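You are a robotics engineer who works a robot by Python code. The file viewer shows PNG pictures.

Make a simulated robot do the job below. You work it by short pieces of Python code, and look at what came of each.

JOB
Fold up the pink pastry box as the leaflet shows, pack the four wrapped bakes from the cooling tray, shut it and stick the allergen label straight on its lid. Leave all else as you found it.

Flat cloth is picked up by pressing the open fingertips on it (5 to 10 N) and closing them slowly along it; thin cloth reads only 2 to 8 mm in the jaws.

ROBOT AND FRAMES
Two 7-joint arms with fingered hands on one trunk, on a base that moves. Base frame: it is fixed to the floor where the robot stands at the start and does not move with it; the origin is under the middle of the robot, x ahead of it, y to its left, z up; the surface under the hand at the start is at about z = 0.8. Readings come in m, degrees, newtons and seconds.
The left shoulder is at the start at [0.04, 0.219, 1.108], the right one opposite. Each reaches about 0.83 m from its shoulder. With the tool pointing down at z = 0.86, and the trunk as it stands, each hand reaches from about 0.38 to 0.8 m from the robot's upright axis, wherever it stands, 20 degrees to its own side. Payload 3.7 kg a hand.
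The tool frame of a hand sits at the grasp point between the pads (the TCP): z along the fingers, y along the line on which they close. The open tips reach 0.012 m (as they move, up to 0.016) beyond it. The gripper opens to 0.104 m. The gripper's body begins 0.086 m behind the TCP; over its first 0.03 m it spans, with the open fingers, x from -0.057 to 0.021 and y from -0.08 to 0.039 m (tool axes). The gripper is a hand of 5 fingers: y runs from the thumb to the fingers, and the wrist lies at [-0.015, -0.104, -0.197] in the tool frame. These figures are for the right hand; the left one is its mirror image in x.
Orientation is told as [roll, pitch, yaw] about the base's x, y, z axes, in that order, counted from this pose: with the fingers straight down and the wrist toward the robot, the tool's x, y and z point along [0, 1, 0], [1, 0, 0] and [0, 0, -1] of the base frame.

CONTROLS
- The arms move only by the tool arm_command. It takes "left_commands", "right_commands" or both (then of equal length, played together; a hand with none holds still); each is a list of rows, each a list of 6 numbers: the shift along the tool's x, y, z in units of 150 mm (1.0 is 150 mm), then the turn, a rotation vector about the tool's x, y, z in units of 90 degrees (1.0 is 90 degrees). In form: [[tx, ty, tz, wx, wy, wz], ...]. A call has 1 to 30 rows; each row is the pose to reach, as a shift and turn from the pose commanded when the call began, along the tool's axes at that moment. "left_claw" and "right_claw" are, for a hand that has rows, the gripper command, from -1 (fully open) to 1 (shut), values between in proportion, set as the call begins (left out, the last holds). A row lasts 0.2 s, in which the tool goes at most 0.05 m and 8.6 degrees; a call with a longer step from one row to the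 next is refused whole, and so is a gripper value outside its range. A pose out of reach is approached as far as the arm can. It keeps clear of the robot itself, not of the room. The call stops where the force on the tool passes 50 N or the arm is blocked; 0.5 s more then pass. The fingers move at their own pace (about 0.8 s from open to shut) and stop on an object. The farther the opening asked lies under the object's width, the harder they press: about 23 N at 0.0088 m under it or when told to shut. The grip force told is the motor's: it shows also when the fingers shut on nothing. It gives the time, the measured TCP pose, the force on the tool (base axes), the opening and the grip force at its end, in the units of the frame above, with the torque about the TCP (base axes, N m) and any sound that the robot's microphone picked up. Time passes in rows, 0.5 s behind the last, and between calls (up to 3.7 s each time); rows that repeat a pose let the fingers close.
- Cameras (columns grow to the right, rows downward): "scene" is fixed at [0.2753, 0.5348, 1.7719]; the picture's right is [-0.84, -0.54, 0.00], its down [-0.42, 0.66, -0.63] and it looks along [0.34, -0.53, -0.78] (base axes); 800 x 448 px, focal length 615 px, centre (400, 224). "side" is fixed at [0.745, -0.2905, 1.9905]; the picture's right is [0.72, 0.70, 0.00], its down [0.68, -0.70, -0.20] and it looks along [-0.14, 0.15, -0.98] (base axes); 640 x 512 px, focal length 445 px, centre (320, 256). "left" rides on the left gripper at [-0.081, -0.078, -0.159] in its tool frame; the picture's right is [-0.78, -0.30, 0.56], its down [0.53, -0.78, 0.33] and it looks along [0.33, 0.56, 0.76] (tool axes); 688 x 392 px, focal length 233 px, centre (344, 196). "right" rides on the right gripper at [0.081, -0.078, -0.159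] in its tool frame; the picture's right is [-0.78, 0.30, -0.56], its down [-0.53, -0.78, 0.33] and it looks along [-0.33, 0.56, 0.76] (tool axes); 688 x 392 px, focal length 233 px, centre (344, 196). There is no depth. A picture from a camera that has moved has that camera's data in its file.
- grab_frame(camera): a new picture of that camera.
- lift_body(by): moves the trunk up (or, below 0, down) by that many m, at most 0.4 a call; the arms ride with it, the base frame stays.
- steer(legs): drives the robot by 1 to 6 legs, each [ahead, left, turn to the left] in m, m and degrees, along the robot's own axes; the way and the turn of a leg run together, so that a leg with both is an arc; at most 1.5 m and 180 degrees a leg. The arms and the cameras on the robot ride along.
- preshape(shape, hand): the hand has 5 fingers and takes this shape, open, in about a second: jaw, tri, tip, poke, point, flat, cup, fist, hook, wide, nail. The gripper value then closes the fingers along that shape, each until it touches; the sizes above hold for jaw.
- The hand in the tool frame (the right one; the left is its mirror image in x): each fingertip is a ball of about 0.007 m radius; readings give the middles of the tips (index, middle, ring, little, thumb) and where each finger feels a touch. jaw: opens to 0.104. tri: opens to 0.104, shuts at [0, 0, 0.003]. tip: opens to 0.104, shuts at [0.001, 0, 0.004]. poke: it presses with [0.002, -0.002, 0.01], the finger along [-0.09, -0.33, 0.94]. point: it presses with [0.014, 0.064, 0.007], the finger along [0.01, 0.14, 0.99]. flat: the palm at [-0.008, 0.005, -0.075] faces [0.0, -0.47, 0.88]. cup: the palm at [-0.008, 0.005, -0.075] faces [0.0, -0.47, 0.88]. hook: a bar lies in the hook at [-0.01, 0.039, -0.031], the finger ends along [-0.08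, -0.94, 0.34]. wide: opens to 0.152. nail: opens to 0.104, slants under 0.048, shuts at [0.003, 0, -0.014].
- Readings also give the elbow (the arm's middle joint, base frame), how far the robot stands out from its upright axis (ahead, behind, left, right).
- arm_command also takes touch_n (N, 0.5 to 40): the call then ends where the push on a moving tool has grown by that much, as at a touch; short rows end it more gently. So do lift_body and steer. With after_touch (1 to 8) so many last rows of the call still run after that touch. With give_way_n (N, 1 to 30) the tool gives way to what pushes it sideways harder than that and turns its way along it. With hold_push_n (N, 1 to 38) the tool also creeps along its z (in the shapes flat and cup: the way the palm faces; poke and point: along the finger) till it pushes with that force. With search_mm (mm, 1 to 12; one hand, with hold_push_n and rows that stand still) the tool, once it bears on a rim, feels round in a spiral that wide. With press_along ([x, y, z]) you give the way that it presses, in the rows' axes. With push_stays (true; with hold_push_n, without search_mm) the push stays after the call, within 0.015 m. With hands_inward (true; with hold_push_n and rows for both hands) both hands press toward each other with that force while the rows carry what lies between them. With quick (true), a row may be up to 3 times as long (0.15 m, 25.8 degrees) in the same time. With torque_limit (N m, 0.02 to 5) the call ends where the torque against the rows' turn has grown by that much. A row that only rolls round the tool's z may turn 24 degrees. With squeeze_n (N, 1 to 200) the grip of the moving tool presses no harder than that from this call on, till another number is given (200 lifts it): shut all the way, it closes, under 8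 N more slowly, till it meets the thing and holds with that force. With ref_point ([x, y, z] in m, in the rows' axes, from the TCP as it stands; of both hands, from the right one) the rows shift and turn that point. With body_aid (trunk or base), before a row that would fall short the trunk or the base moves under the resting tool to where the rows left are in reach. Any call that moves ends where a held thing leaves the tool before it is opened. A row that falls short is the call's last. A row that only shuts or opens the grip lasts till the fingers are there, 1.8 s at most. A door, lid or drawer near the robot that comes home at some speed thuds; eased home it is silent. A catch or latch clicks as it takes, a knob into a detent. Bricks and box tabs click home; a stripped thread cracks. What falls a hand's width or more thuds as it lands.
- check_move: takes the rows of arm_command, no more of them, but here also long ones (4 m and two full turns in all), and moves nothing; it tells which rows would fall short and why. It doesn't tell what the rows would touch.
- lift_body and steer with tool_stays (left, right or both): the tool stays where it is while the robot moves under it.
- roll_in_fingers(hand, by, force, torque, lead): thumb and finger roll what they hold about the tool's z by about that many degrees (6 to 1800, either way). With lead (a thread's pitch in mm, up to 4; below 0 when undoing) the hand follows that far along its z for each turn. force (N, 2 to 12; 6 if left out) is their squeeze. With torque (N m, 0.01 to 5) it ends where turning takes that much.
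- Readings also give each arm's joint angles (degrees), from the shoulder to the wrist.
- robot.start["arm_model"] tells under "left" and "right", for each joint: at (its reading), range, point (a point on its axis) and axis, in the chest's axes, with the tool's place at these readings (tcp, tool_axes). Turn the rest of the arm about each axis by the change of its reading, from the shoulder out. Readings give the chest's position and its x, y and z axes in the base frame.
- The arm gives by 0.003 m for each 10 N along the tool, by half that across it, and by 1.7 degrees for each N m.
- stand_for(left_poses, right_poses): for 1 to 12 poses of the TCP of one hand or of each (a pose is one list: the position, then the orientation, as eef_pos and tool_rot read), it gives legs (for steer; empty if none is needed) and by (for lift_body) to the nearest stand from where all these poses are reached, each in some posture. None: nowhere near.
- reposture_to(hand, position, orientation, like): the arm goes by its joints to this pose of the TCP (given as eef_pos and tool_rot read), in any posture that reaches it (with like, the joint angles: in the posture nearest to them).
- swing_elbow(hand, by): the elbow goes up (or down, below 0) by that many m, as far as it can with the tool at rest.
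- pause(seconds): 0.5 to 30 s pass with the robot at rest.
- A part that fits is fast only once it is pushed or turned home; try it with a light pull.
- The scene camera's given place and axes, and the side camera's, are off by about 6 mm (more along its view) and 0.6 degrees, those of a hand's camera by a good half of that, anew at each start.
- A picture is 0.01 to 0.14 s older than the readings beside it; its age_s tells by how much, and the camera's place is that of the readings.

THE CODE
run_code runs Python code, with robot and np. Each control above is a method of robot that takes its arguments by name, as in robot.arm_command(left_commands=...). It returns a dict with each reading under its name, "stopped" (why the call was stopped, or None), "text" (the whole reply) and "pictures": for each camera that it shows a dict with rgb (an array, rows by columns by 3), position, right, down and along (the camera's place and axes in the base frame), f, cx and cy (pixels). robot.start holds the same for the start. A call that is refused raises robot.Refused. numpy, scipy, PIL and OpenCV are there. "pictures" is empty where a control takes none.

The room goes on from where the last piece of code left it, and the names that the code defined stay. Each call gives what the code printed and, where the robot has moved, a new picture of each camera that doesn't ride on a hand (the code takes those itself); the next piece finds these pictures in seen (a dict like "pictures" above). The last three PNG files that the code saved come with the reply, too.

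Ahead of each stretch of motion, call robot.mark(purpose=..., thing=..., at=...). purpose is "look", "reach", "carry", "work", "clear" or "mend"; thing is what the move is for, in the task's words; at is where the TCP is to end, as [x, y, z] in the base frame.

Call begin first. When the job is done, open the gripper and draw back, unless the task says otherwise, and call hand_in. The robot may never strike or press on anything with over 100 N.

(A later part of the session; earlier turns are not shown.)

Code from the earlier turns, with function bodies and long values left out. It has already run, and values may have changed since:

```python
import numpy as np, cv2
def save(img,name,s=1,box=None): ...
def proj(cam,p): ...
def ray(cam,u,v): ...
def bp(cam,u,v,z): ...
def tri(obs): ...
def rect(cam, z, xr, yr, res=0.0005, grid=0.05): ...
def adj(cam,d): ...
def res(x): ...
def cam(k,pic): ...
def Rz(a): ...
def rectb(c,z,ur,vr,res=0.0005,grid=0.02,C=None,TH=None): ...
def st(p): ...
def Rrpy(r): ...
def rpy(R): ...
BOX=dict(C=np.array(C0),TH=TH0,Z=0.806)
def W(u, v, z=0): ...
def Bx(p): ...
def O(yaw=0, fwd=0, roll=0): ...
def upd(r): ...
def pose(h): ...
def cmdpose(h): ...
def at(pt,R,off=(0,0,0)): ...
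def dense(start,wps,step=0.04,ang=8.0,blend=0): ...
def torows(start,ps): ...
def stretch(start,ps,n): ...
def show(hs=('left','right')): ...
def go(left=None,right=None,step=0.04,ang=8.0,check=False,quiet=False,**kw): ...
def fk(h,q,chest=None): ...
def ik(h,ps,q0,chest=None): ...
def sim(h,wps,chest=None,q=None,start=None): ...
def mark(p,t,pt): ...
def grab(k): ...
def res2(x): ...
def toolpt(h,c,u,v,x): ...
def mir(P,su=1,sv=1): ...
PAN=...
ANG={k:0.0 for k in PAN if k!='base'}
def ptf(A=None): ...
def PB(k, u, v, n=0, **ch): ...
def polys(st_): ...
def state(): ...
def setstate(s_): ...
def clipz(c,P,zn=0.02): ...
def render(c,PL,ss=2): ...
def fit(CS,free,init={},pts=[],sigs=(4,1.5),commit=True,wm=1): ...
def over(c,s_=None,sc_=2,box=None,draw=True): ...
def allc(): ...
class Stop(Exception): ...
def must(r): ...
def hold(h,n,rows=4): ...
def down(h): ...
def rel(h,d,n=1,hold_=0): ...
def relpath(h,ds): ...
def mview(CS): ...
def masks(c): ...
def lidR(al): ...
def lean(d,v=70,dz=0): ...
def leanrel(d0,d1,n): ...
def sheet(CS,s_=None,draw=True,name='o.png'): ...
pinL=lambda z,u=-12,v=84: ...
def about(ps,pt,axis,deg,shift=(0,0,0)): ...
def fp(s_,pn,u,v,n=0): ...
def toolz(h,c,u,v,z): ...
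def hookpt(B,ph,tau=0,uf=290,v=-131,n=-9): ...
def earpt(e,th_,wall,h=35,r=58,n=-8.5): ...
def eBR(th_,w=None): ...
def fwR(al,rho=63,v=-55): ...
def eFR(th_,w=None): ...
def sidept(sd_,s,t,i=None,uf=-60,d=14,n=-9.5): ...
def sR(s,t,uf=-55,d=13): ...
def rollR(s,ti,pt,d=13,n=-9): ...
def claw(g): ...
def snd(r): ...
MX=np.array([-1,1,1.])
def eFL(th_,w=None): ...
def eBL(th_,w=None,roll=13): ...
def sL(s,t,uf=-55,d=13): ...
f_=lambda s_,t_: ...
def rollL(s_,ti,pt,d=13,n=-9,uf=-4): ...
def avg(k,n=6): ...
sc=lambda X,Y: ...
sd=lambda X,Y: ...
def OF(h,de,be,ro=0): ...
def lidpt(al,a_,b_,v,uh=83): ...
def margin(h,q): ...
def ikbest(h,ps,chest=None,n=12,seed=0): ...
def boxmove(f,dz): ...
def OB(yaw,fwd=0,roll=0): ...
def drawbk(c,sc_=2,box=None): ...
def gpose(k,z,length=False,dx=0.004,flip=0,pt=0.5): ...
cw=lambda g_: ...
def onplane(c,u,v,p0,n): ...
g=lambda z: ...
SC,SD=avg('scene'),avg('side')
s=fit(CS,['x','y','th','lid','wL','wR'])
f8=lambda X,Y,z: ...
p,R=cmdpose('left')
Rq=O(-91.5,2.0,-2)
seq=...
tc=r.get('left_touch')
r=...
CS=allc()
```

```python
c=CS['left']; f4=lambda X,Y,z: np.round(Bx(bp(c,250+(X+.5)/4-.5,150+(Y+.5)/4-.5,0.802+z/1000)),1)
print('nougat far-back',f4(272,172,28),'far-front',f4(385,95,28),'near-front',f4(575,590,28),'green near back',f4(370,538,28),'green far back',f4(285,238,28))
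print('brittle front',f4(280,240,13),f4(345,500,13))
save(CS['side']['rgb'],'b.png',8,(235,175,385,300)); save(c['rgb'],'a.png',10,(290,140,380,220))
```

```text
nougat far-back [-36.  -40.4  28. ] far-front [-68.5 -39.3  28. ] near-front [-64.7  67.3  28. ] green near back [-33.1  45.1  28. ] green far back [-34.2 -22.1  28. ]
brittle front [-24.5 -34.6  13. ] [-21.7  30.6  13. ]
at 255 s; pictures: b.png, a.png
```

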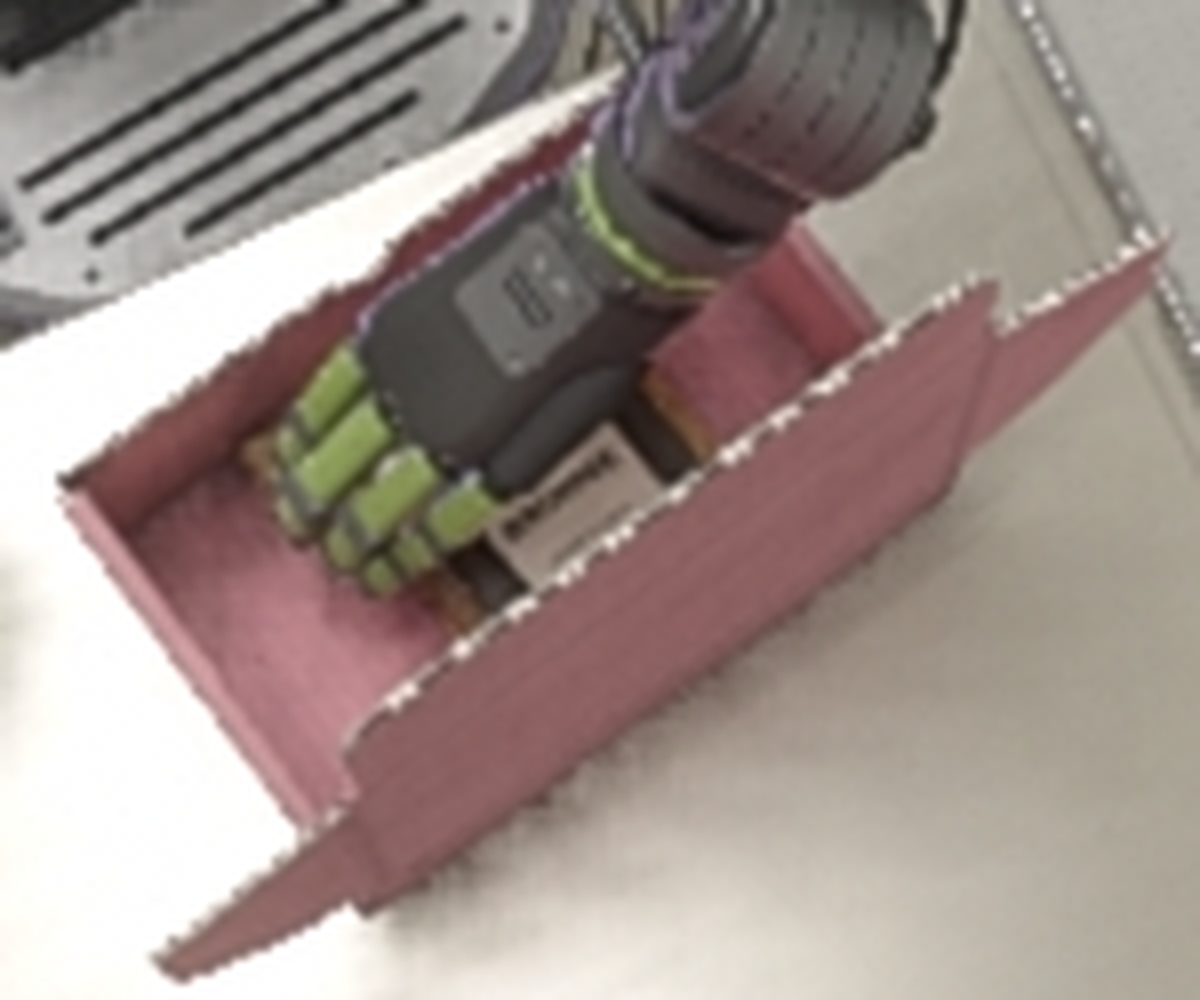

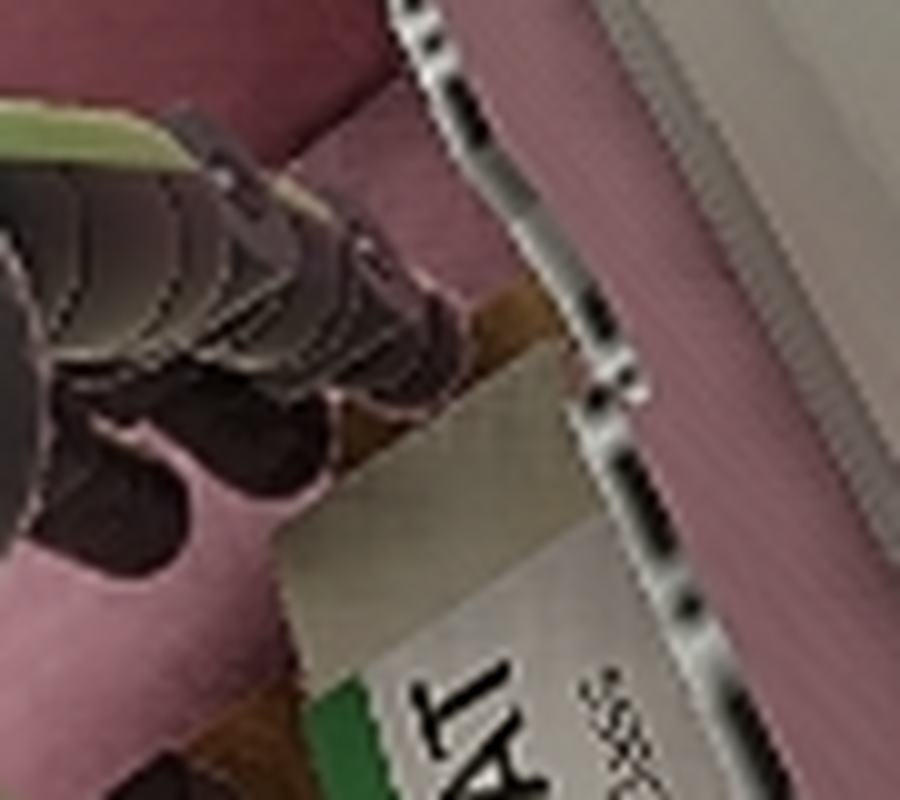

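```python
Rq=O(-90,1.0,-2)
r=must(go(left=[(W(-45,8,25),Rq),(W(-52,3.5,24),Rq)],left_claw=cw(142),step=0.008)); print(r['left_fingertips'])
tp=np.array(r['left_fingertips']); p,R=pose('left'); b=Bx(p); ft=Bx(p+R@tp[1]); print(ft)
dv=-71.5-ft[1]; dz=11.5-ft[2]
r=go(left=[(W(-52,b[1]+dv,b[2]+dz*0.5),Rq),(W(-52,b[1]+dv,b[2]+dz),Rq)],step=0.008,touch_n=2)
CS=allc(); save(CS['side']['rgb'],'b.png',8,(235,175,385,300)); save(CS['left']['rgb'],'a.png',4,(250,120,450,392))
```

```text
left box [-52.9   3.4  23.7] rot [-2.1, -0.6, -99.5] F(box) [ 0.2 -0.4 -0.8] gap 0.1426 grip 0.0 wide elbow t,z 0.394 1.0953 q [85.3, 16.1, -101.8, 76.7, 112.6, -44.4, -36.9]
   index [-58.7 -75.   35.3] middle [-41.  -74.3  32.8] thumb [-53.1  82.5  32.2]
   t 255.9 stopped None []
[[-0.0062, 0.0785, -0.0106], [0.0116, 0.0778, -0.0087], [0.0281, 0.0777, -0.0123], [0.0443, 0.0739, -0.0331], [-0.0006, -0.079, -0.0093]]
[-41.01673386 -74.3384264   32.78334141]
left box [-50.5   7.7   1.7] rot [-1.9, -0.8, -99.0] F(box) [0.2 0.3 2.6] gap 0.1421 grip 0.0 wide elbow t,z 0.386 1.0777 q [82.7, 16.1, -102.0, 75.5, 111.2, -42.7, -38.0]
   index [-55.7 -70.7  13.6] middle [-38.  -69.8  11.1] thumb [-50.8  87.6  11. ]
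   t 257.6 stopped stopped in row 4 (left hand): the force on the tool changed by as much as was asked; the commanded pose now lies on the row's line, as far along as the tool got ['left_touch: [[-0.009, 0.0419, -0.0557], -, -, -, [0.0025, -0.062, -0.0196]]']
at 258 s; pictures: scene, side, b.png, a.png
```

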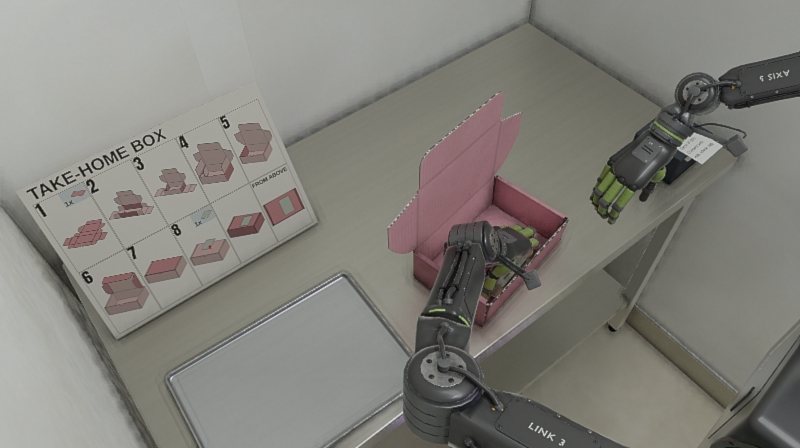

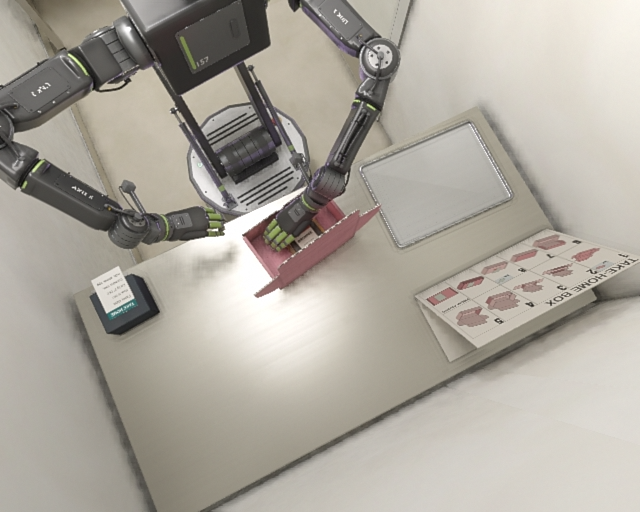

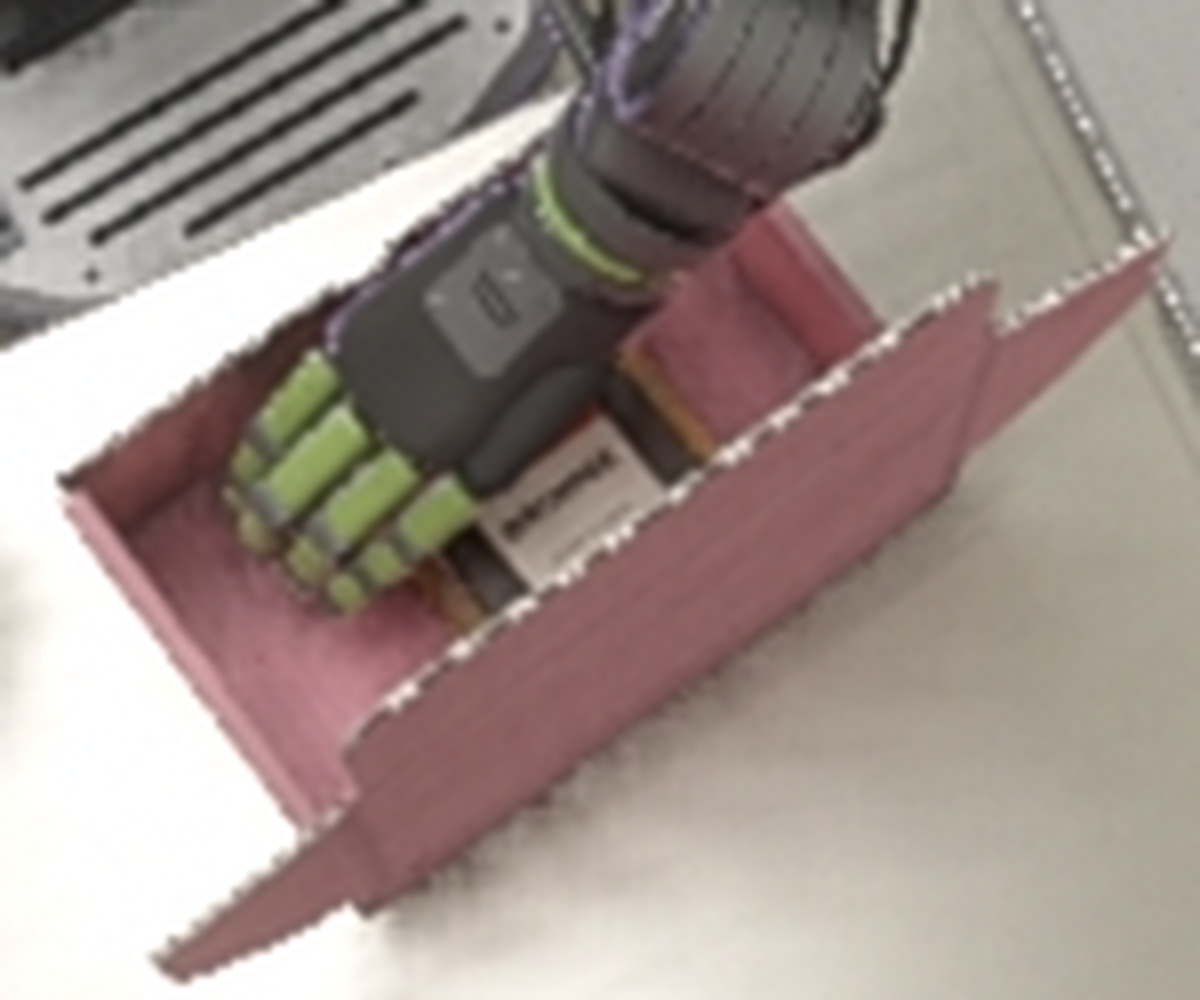

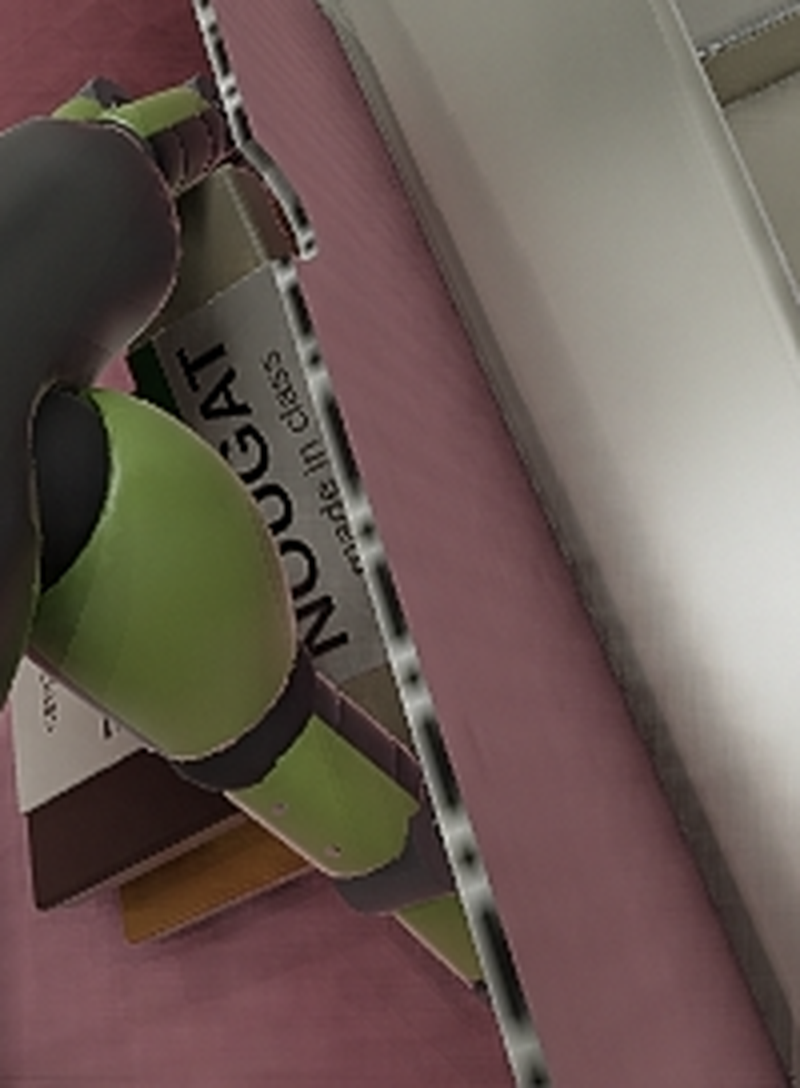

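```python
r=upd(robot.arm_command(left_commands=relpath('left',[(0.5,2.5,0.3),(4,3.5,0.5),(7.5,4.5,0.8)]))); show(['left'])
save(grab('side')['rgb'],'b.png',8,(235,175,385,300)); save(grab('left')['rgb'],'a.png',4,(250,120,450,392))
```

```text
left box [-44.   11.    1.5] rot [-1.8, -0.8, -98.9] F(box) [-1.  -0.5  3.1] gap 0.1429 grip 3.7 wide elbow t,z 0.391 1.076 q [82.3, 16.2, -101.1, 73.9, 111.9, -44.0, -39.9]
   index [-49.1 -67.4  13.4] middle [-31.4 -66.5  10.9] thumb [-45.4  89.   10.3]
   t 258.7 stopped None ['left_touch: [[-0.006, 0.0721, -0.0115], [0.0106, 0.0733, -0.0091], -, -, [0.0012, -0.0598, -0.0194]]']
at 259 s; pictures: scene, side, b.png, a.png
```

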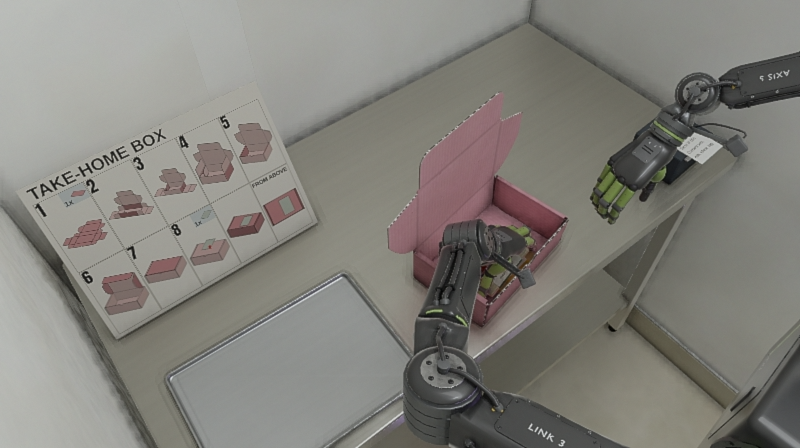

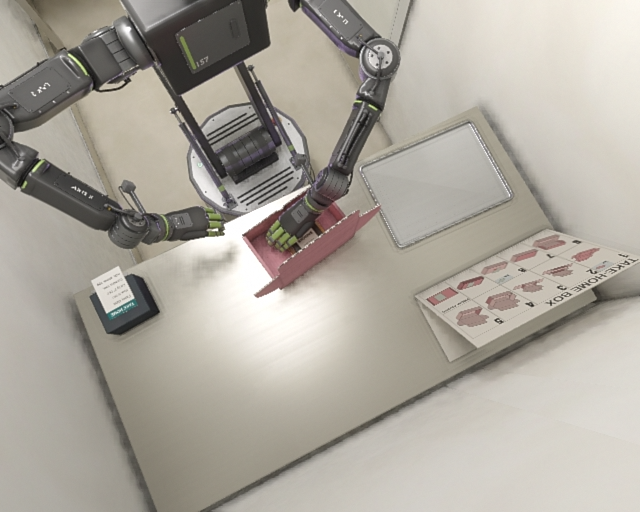

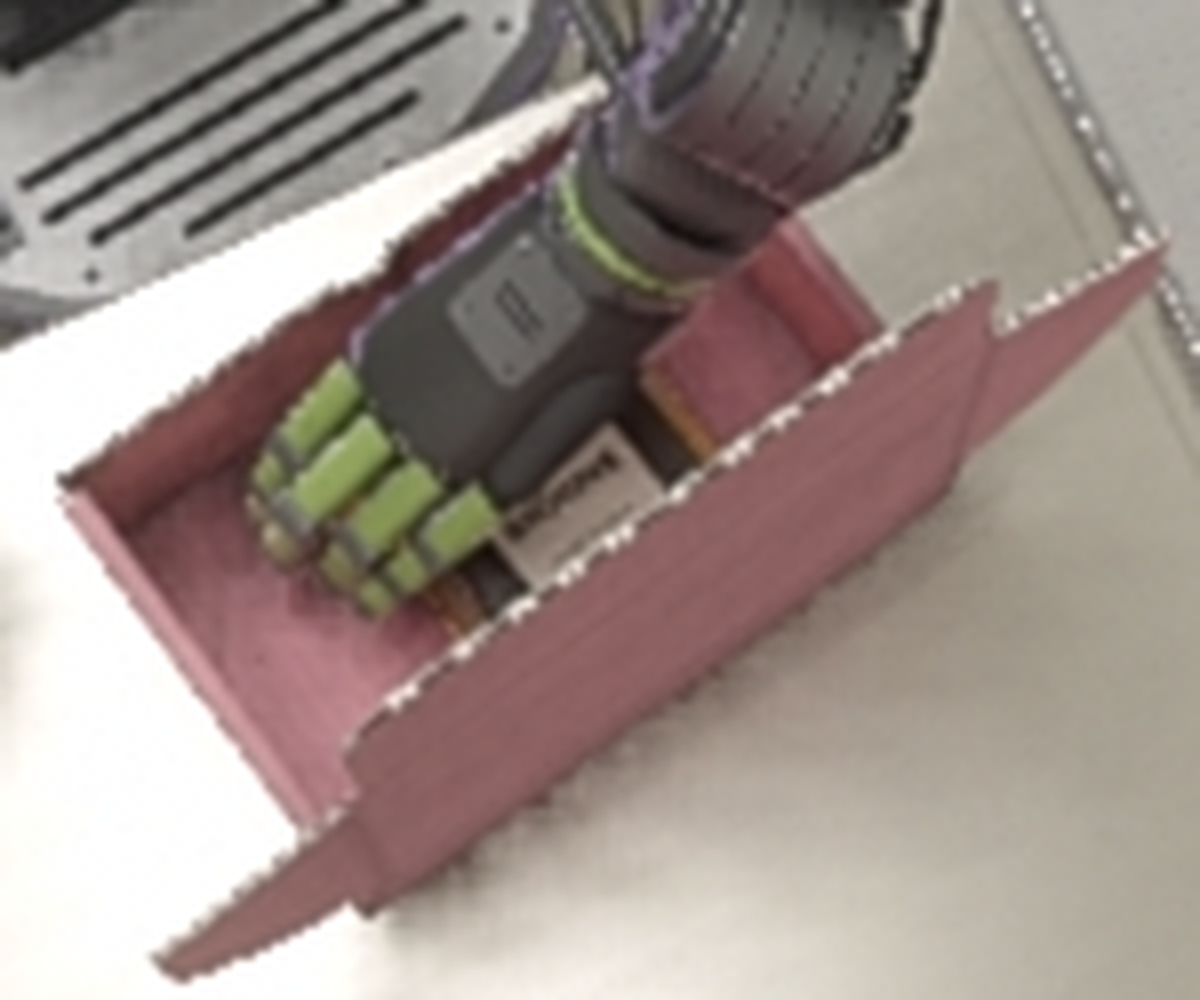

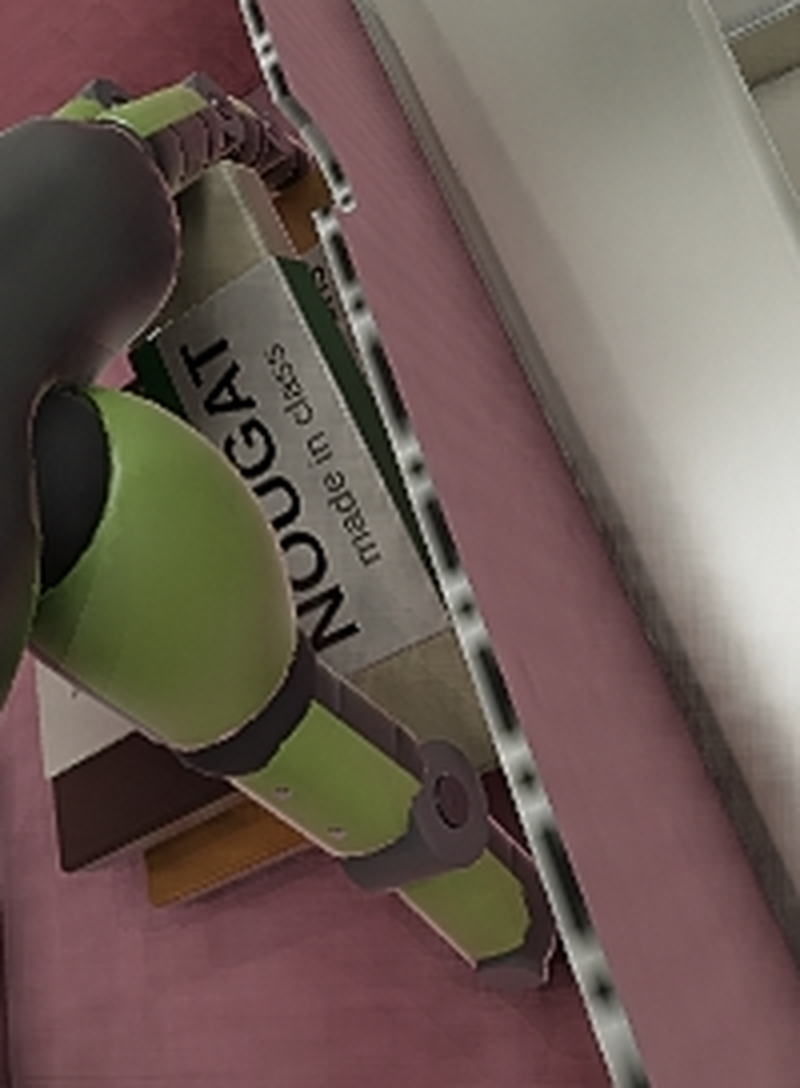

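```python
p,R=cmdpose('left'); b=Bx(pose('left')[0])
mark('clear','nougat',W(-70,200,150))
seq=[(W(b[0],b[1]-1.5,b[2]+2),R),(W(b[0],b[1]-2.5,b[2]+5),R),(W(b[0],b[1]-3,b[2]+9),R),(W(b[0],b[1]-3,b[2]+16),R),(W(b[0],b[1]-2,b[2]+40),R),(W(-44,12,80),O(-90,0)),(W(-48,45,112),O(-88,0)),(W(-62,140,135),O(-80,0)),(W(-70,215,150),O(-72,0))]
r=must(go(left=seq,step=0.047)); print(snd(r))
SC,SD=avg('scene'),avg('side'); CS=allc(); CS['scene'],CS['side']=SC,SD
s=fit(CS,['x','y','th','lid']); sheet(CS,s,True)
save(SD['rgb'],'b.png',8,(235,175,385,300)); save(SC['rgb'],'a.png',7,(400,160,580,335))
```

```text
left box [-42.9   9.3   6.5] rot [-1.9, -0.9, -99.0] F(box) [ 0.4  0.5 -0.9] gap 0.1417 grip 0.1 wide elbow t,z 0.392 1.0775 q [82.4, 16.0, -100.6, 73.7, 111.9, -44.5, -39.8]
   index [-48.1 -69.1  18.5] middle [-30.4 -68.3  16. ] thumb [-43.   89.3  14.5]
   t 259.8 stopped stopped in row 3 (left hand): the held thing left the tool; the commanded pose is now the measured one ['left_touch: [-, -, -, -, [0.0024, -0.0566, -0.0234]]']
Traceback (most recent call last):
  File "code111", line 4, in <module>
    r=must(go(left=seq,step=0.047)); print(snd(r))
  File "code19", line 4, in must
    if r['stopped']: raise Stop(r['stopped'])
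                     ^^^^^^^^^^^^^^^^^^^^^^^^
Stop: stopped in row 3 (left hand): the held thing left the tool; the commanded pose is now the measured one
at 260 s; pictures: scene, side
```

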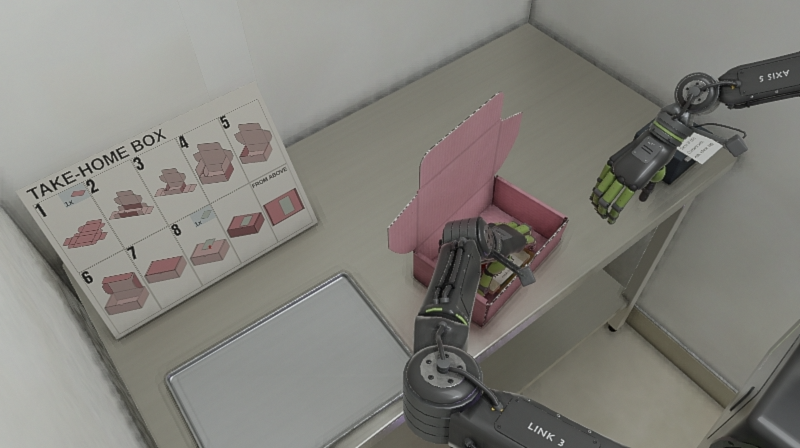

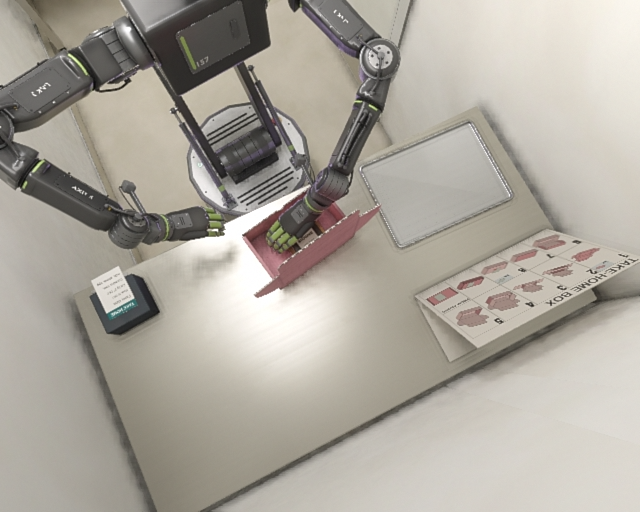

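```python
r=must(go(left=seq[3:],step=0.047)); print(snd(r))
SC,SD=avg('scene'),avg('side'); CS=allc(); CS['scene'],CS['side']=SC,SD
s=fit(CS,['x','y','th','lid']); sheet(CS,s,True)
save(SD['rgb'],'b.png',8,(235,175,385,300)); save(SC['rgb'],'a.png',7,(400,160,580,335))
```

```text
left box [-72.3 214.  150.2] rot [-0.1, 0.0, -81.4] F(box) [ 1.  -0.6 -0.7] gap 0.1418 grip 0.0 wide elbow t,z 0.554 1.1646 q [102.3, 55.3, -101.3, 107.7, 109.1, -51.5, -21.5]
   index [-53.9 137.5 160.8] middle [-37.2 143.7 158.9] thumb [-96.7 289.5 159.1]
   t 262.2 stopped None []
[]
{'x': 507.8, 'y': -114.8, 'th': -9.3, 'lid': 3.4}
at 262 s; pictures: scene, side, o.png, b.png, a.png
```

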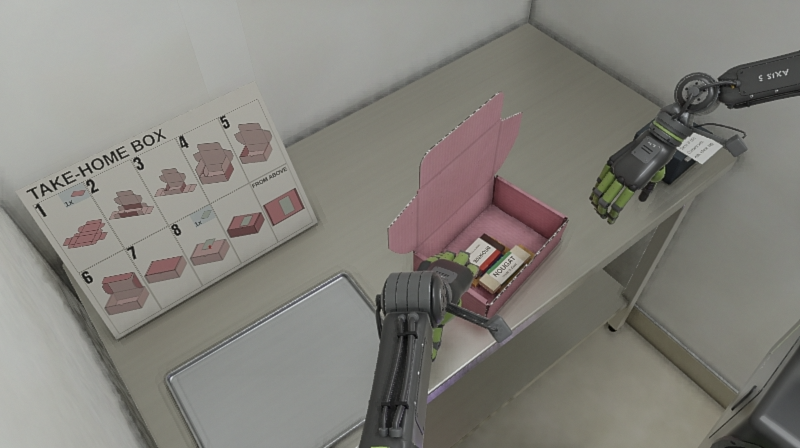

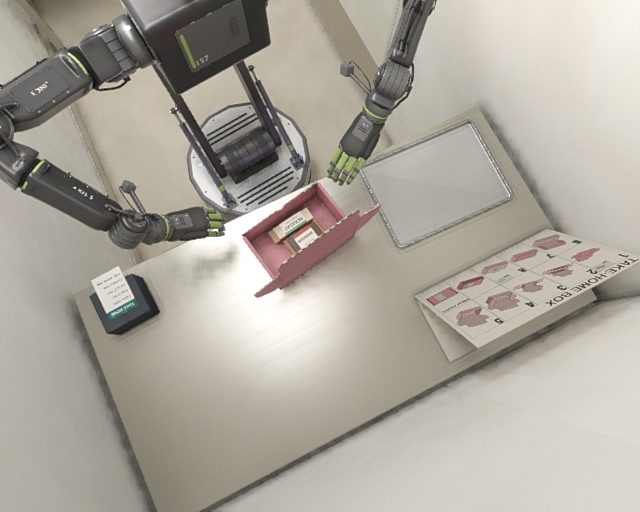

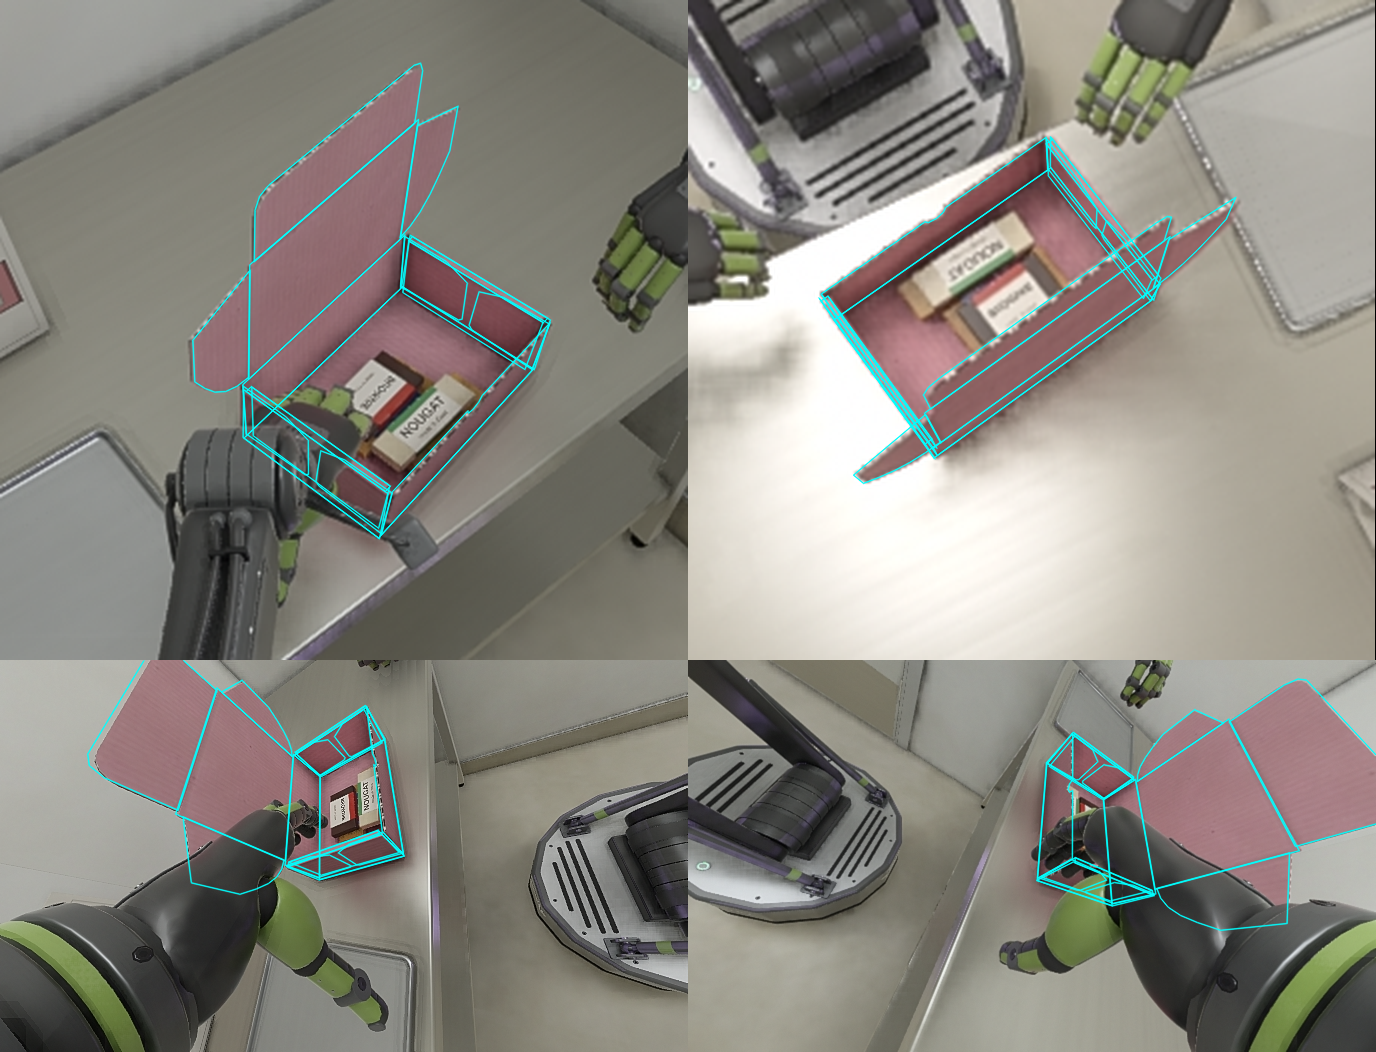

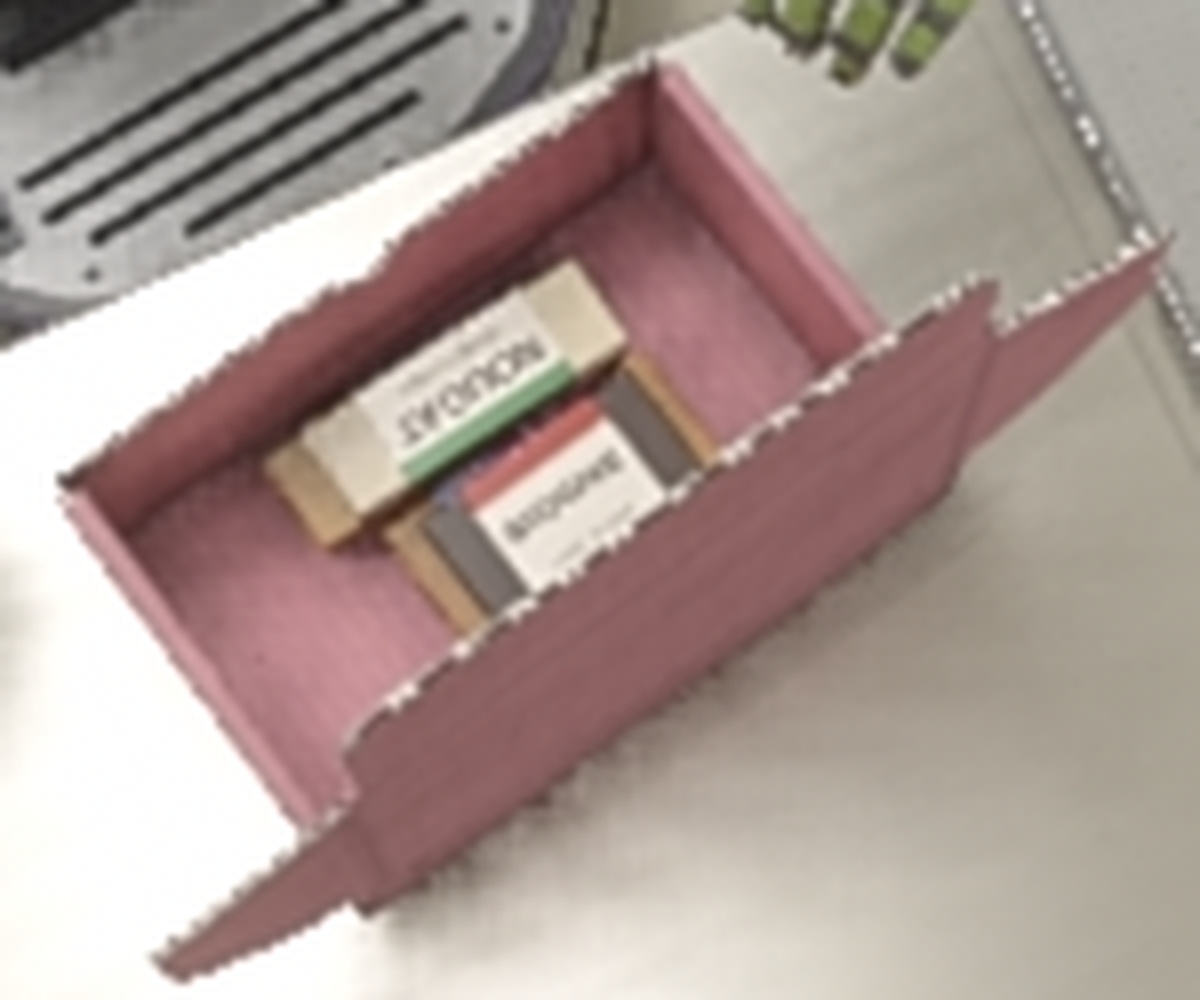

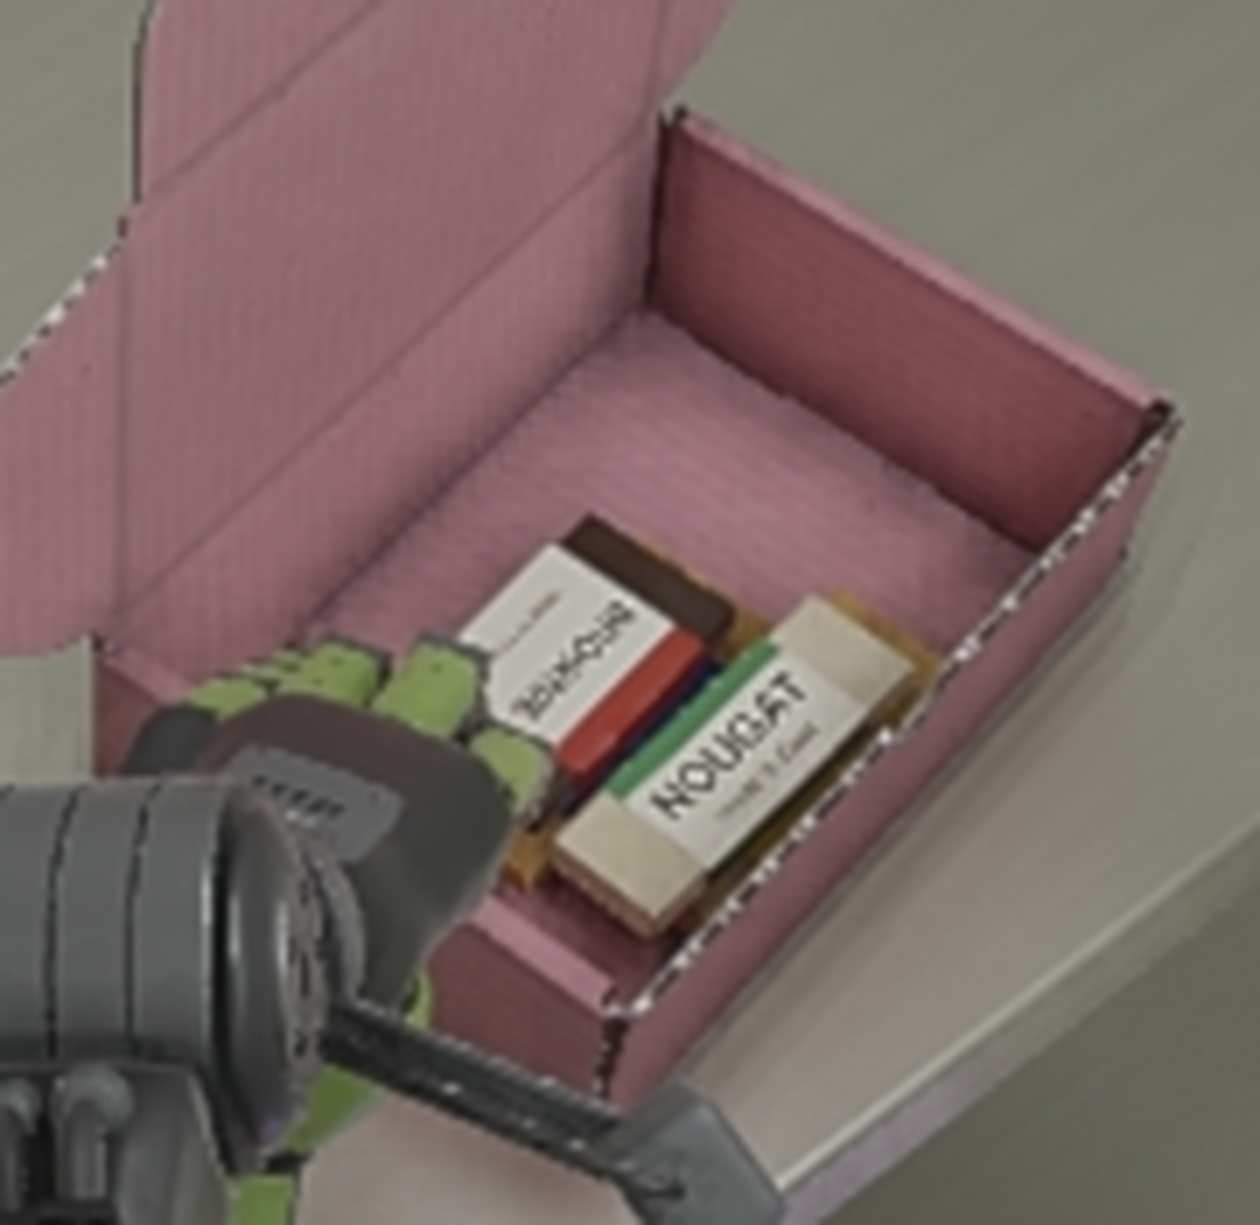

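```python
print('shortbread corner',f8(263,460,0.818),'nougat',f8(303,432,0.830),f8(572,258,0.830))
fdir=np.array([0,.882,.471]); ndir=np.array([0,-.471,.882]); xdir=np.array([1.,0,0])
def fl(f,x,n=-0.067): return f*fdir+x*xdir+n*ndir
def flat_spheres(h):
    L=[]
    for nm,tip,base,r in(('index',fl(.0729,.0117),fl(-.015,.008,-.069),.0075),('middle',fl(.0841,-.011),fl(-.012,-.011,-.069),.0075),('ring',fl(.0744,-.032),fl(-.016,-.028,-.069),.0075),('little',fl(.0487,-.055),fl(-.025,-.045,-.069),.007),('thumb',fl(.0266,.041),fl(-.06,.022,-.068),.009)):
        for t in np.linspace(0,1,25): L.append((nm,tip+(base-tip)*t,r+t*(0.002 if nm!='thumb' else 0.008),t*np.linalg.norm(base-tip)*1000))
    for f in(-.03,-.05,-.07,-.09):
        for x in(-.04,-.02,0,.008): L.append(('palm',fl(f,x,-.083),.016,0))
    L+=[('cuff',np.array([-.015,-.065,-.145]),.036,0),('wrist',np.array([-.015,-.104,-.197]),.052,0),('cam',np.array([.081,-.078,-.159]),.024,0)]
    m=np.ones(3) if h=='right' else MX
    return [l[0] for l in L],np.array([l[1]*m for l in L]),np.array([l[2] for l in L]),np.array([l[3] for l in L])
def pdist(s_,pn,P,pre=None):
    PL,T,Rw,o=pre or polys(s_); Q=(P*1000-o)@Rw; Ti=np.linalg.inv(T[pn]); q=Q@Ti[:3,:3].T+Ti[:3,3]
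    poly=np.array(PAN[pn][2],np.float32); di=np.array([max(0,-cv2.pointPolygonTest(poly,(float(x),float(y)),True)) for x,y,_ in q])
    return np.hypot(di,np.maximum(abs(q[:,2])-1,0)),q
def clear(s_,ps,sp,pns):
    nm,P,r,t=sp; Pw=P@ps[1].T+ps[0]; pre=polys(s_); out={}
    for pn in pns:
        d,q=pdist(s_,pn,Pw,pre); d=d-r*1000; i=np.argmin(d); out[pn]=(round(d[i],1),nm[i],round(t[i]),np.round(q[i]).tolist())
    return out
FS={h:flat_spheres(h) for h in('left','right')}
MT={'right':fl(.0841,-.011),'left':fl(.0841,-.011)*MX}
def wstate(al,om): return dict(state(),rx=0,ry=0,dz=0,lid=180-al-ANG['B'],wL=om,wR=om)
def wpose(h,al,om,de,be,ro,a0=95,e=28):
    sd_='R' if h=='right' else 'L'; sg=-1 if h=='right' else 1; s_=wstate(al,om); R=OF(h,de,be,ro); n=R@ndir
    E=fp(s_,'w'+sd_,157+a0,sg*181); Hh=fp(s_,'w'+sd_,157+a0,sg*112); wd=(Hh-E)/np.linalg.norm(Hh-E)
    fh=Rz(BOX['TH'])@np.array([np.cos(np.radians(de)),-sg*np.sin(np.radians(de)),0])
    tip=E+(fh if om<90-de else wd)*e/1000
    p=tip-R@MT[h]-n*0.06; nm,P,r,t=FS[h]; pre=polys(s_)
    for it in range(40):
        d=(pdist(s_,'w'+sd_,P@R.T+p,pre)[0]-r*1000).min()
        if d<0.1: break
        p=p+n*d/1000*0.9
    return p,R
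for be,ro in((40,-10),(40,10)):
  print('beta',be,'roll',ro)
  for al,om,de in((90,0,28),(88,30,26),(86,60,22),(84,80,18),(82,98,14),(60,98,14),(38,98,14),(33,98,14)):
    ps=wpose('right',al,om,de,be,ro); c=clear(wstate(al,om),ps,FS['right'],['wR','lid','tuck','tR'])
    print(al,om,'tip',np.round(Bx(ps[0]+ps[1]@MT['right'])),c['wR'],[(k,c[k][0],c[k][1]) for k in('lid','tuck','tR')])
```

```text
shortbread corner [-65.5 -59.5  16. ] nougat [-62.1 -43.7  28. ] [-57.8  65.6  28. ]
beta 40 roll -10
90 0 tip [ 113. -175.  174.] (np.float64(0.1), 'middle', 36, [276.0, -188.0, -5.0]) [('lid', np.float64(54.4), 'thumb'), ('tuck', np.float64(57.3), 'thumb'), ('tR', np.float64(101.3), 'ring')]
88 30 tip [  76. -166.  173.] (np.float64(0.1), 'middle', 36, [276.0, -184.0, -9.0]) [('lid', np.float64(40.1), 'index'), ('tuck', np.float64(49.0), 'thumb'), ('tR', np.float64(93.4), 'ring')]
86 60 tip [  48. -143.  170.] (np.float64(0.1), 'index', 22, [290.0, -162.0, -9.0]) [('lid', np.float64(26.7), 'index'), ('tuck', np.float64(40.2), 'thumb'), ('tR', np.float64(79.7), 'ring')]
84 80 tip [  39. -131.  170.] (np.float64(0.0), 'index', 0, [277.0, -142.0, -9.0]) [('lid', np.float64(22.5), 'index'), ('tuck', np.float64(34.5), 'thumb'), ('tR', np.float64(76.1), 'ring')]
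82 98 tip [  36. -122.  169.] (np.float64(0.1), 'index', 0, [277.0, -137.0, -9.0]) [('lid', np.float64(18.3), 'index'), ('tuck', np.float64(27.8), 'thumb'), ('tR', np.float64(73.3), 'ring')]
60 98 tip [   8. -123.  142.] (np.float64(0.1), 'index', 0, [270.0, -129.0, -9.0]) [('lid', np.float64(4.8), 'thumb'), ('tuck', np.float64(3.0), 'thumb'), ('tR', np.float64(47.3), 'ring')]
38 98 tip [  -9. -124.  107.] (np.float64(0.1), 'index', 0, [260.0, -123.0, -9.0]) [('lid', np.float64(5.6), 'index'), ('tuck', np.float64(10.3), 'thumb'), ('tR', np.float64(13.4), 'ring')]
33 98 tip [ -11. -124.   98.] (np.float64(0.1), 'index', 0, [257.0, -123.0, -9.0]) [('lid', np.float64(5.2), 'index'), ('tuck', np.float64(14.6), 'thumb'), ('tR', np.float64(6.1), 'ring')]
beta 40 roll 10
90 0 tip [ 113. -179.  171.] (np.float64(0.1), 'ring', 8, [246.0, -188.0, -4.0]) [('lid', np.float64(64.4), 'middle'), ('tuck', np.float64(78.4), 'index'), ('tR', np.float64(97.3), 'ring')]
88 30 tip [  75. -171.  170.] (np.float64(0.1), 'ring', 8, [246.0, -186.0, -7.0]) [('lid', np.float64(51.1), 'middle'), ('tuck', np.float64(67.5), 'index'), ('tR', np.float64(90.1), 'ring')]
86 60 tip [  47. -148.  167.] (np.float64(0.1), 'ring', 8, [246.0, -182.0, -9.0]) [('lid', np.float64(35.1), 'index'), ('tuck', np.float64(53.0), 'thumb'), ('tR', np.float64(76.3), 'ring')]
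84 80 tip [  36. -128.  167.] (np.float64(0.1), 'ring', 0, [243.0, -175.0, -9.0]) [('lid', np.float64(26.0), 'index'), ('tuck', np.float64(41.2), 'thumb'), ('tR', np.float64(71.6), 'ring')]
82 98 tip [  32. -115.  165.] (np.float64(0.0), 'middle', 0, [251.0, -151.0, -9.0]) [('lid', np.float64(21.7), 'index'), ('tuck', np.float64(32.4), 'thumb'), ('tR', np.float64(69.1), 'little')]
60 98 tip [   2. -115.  139.] (np.float64(0.0), 'index', 0, [268.0, -133.0, -9.0]) [('lid', np.float64(9.6), 'thumb'), ('tuck', np.float64(12.3), 'thumb'), ('tR', np.float64(42.7), 'little')]
38 98 tip [ -15. -116.  103.] (np.float64(0.1), 'index', 0, [260.0, -129.0, -9.0]) [('lid', np.float64(10.1), 'index'), ('tuck', np.float64(14.9), 'thumb'), ('tR', np.float64(7.1), 'little')]
33 98 tip [ -17. -116.   94.] (np.float64(0.1), 'index', 0, [258.0, -128.0, -9.0]) [('lid', np.float64(9.3), 'index'), ('tuck', np.float64(16.2), 'index'), ('tR', np.float64(-1.7), 'little')]
at 262 s; pictures: none, as the robot has not moved
```

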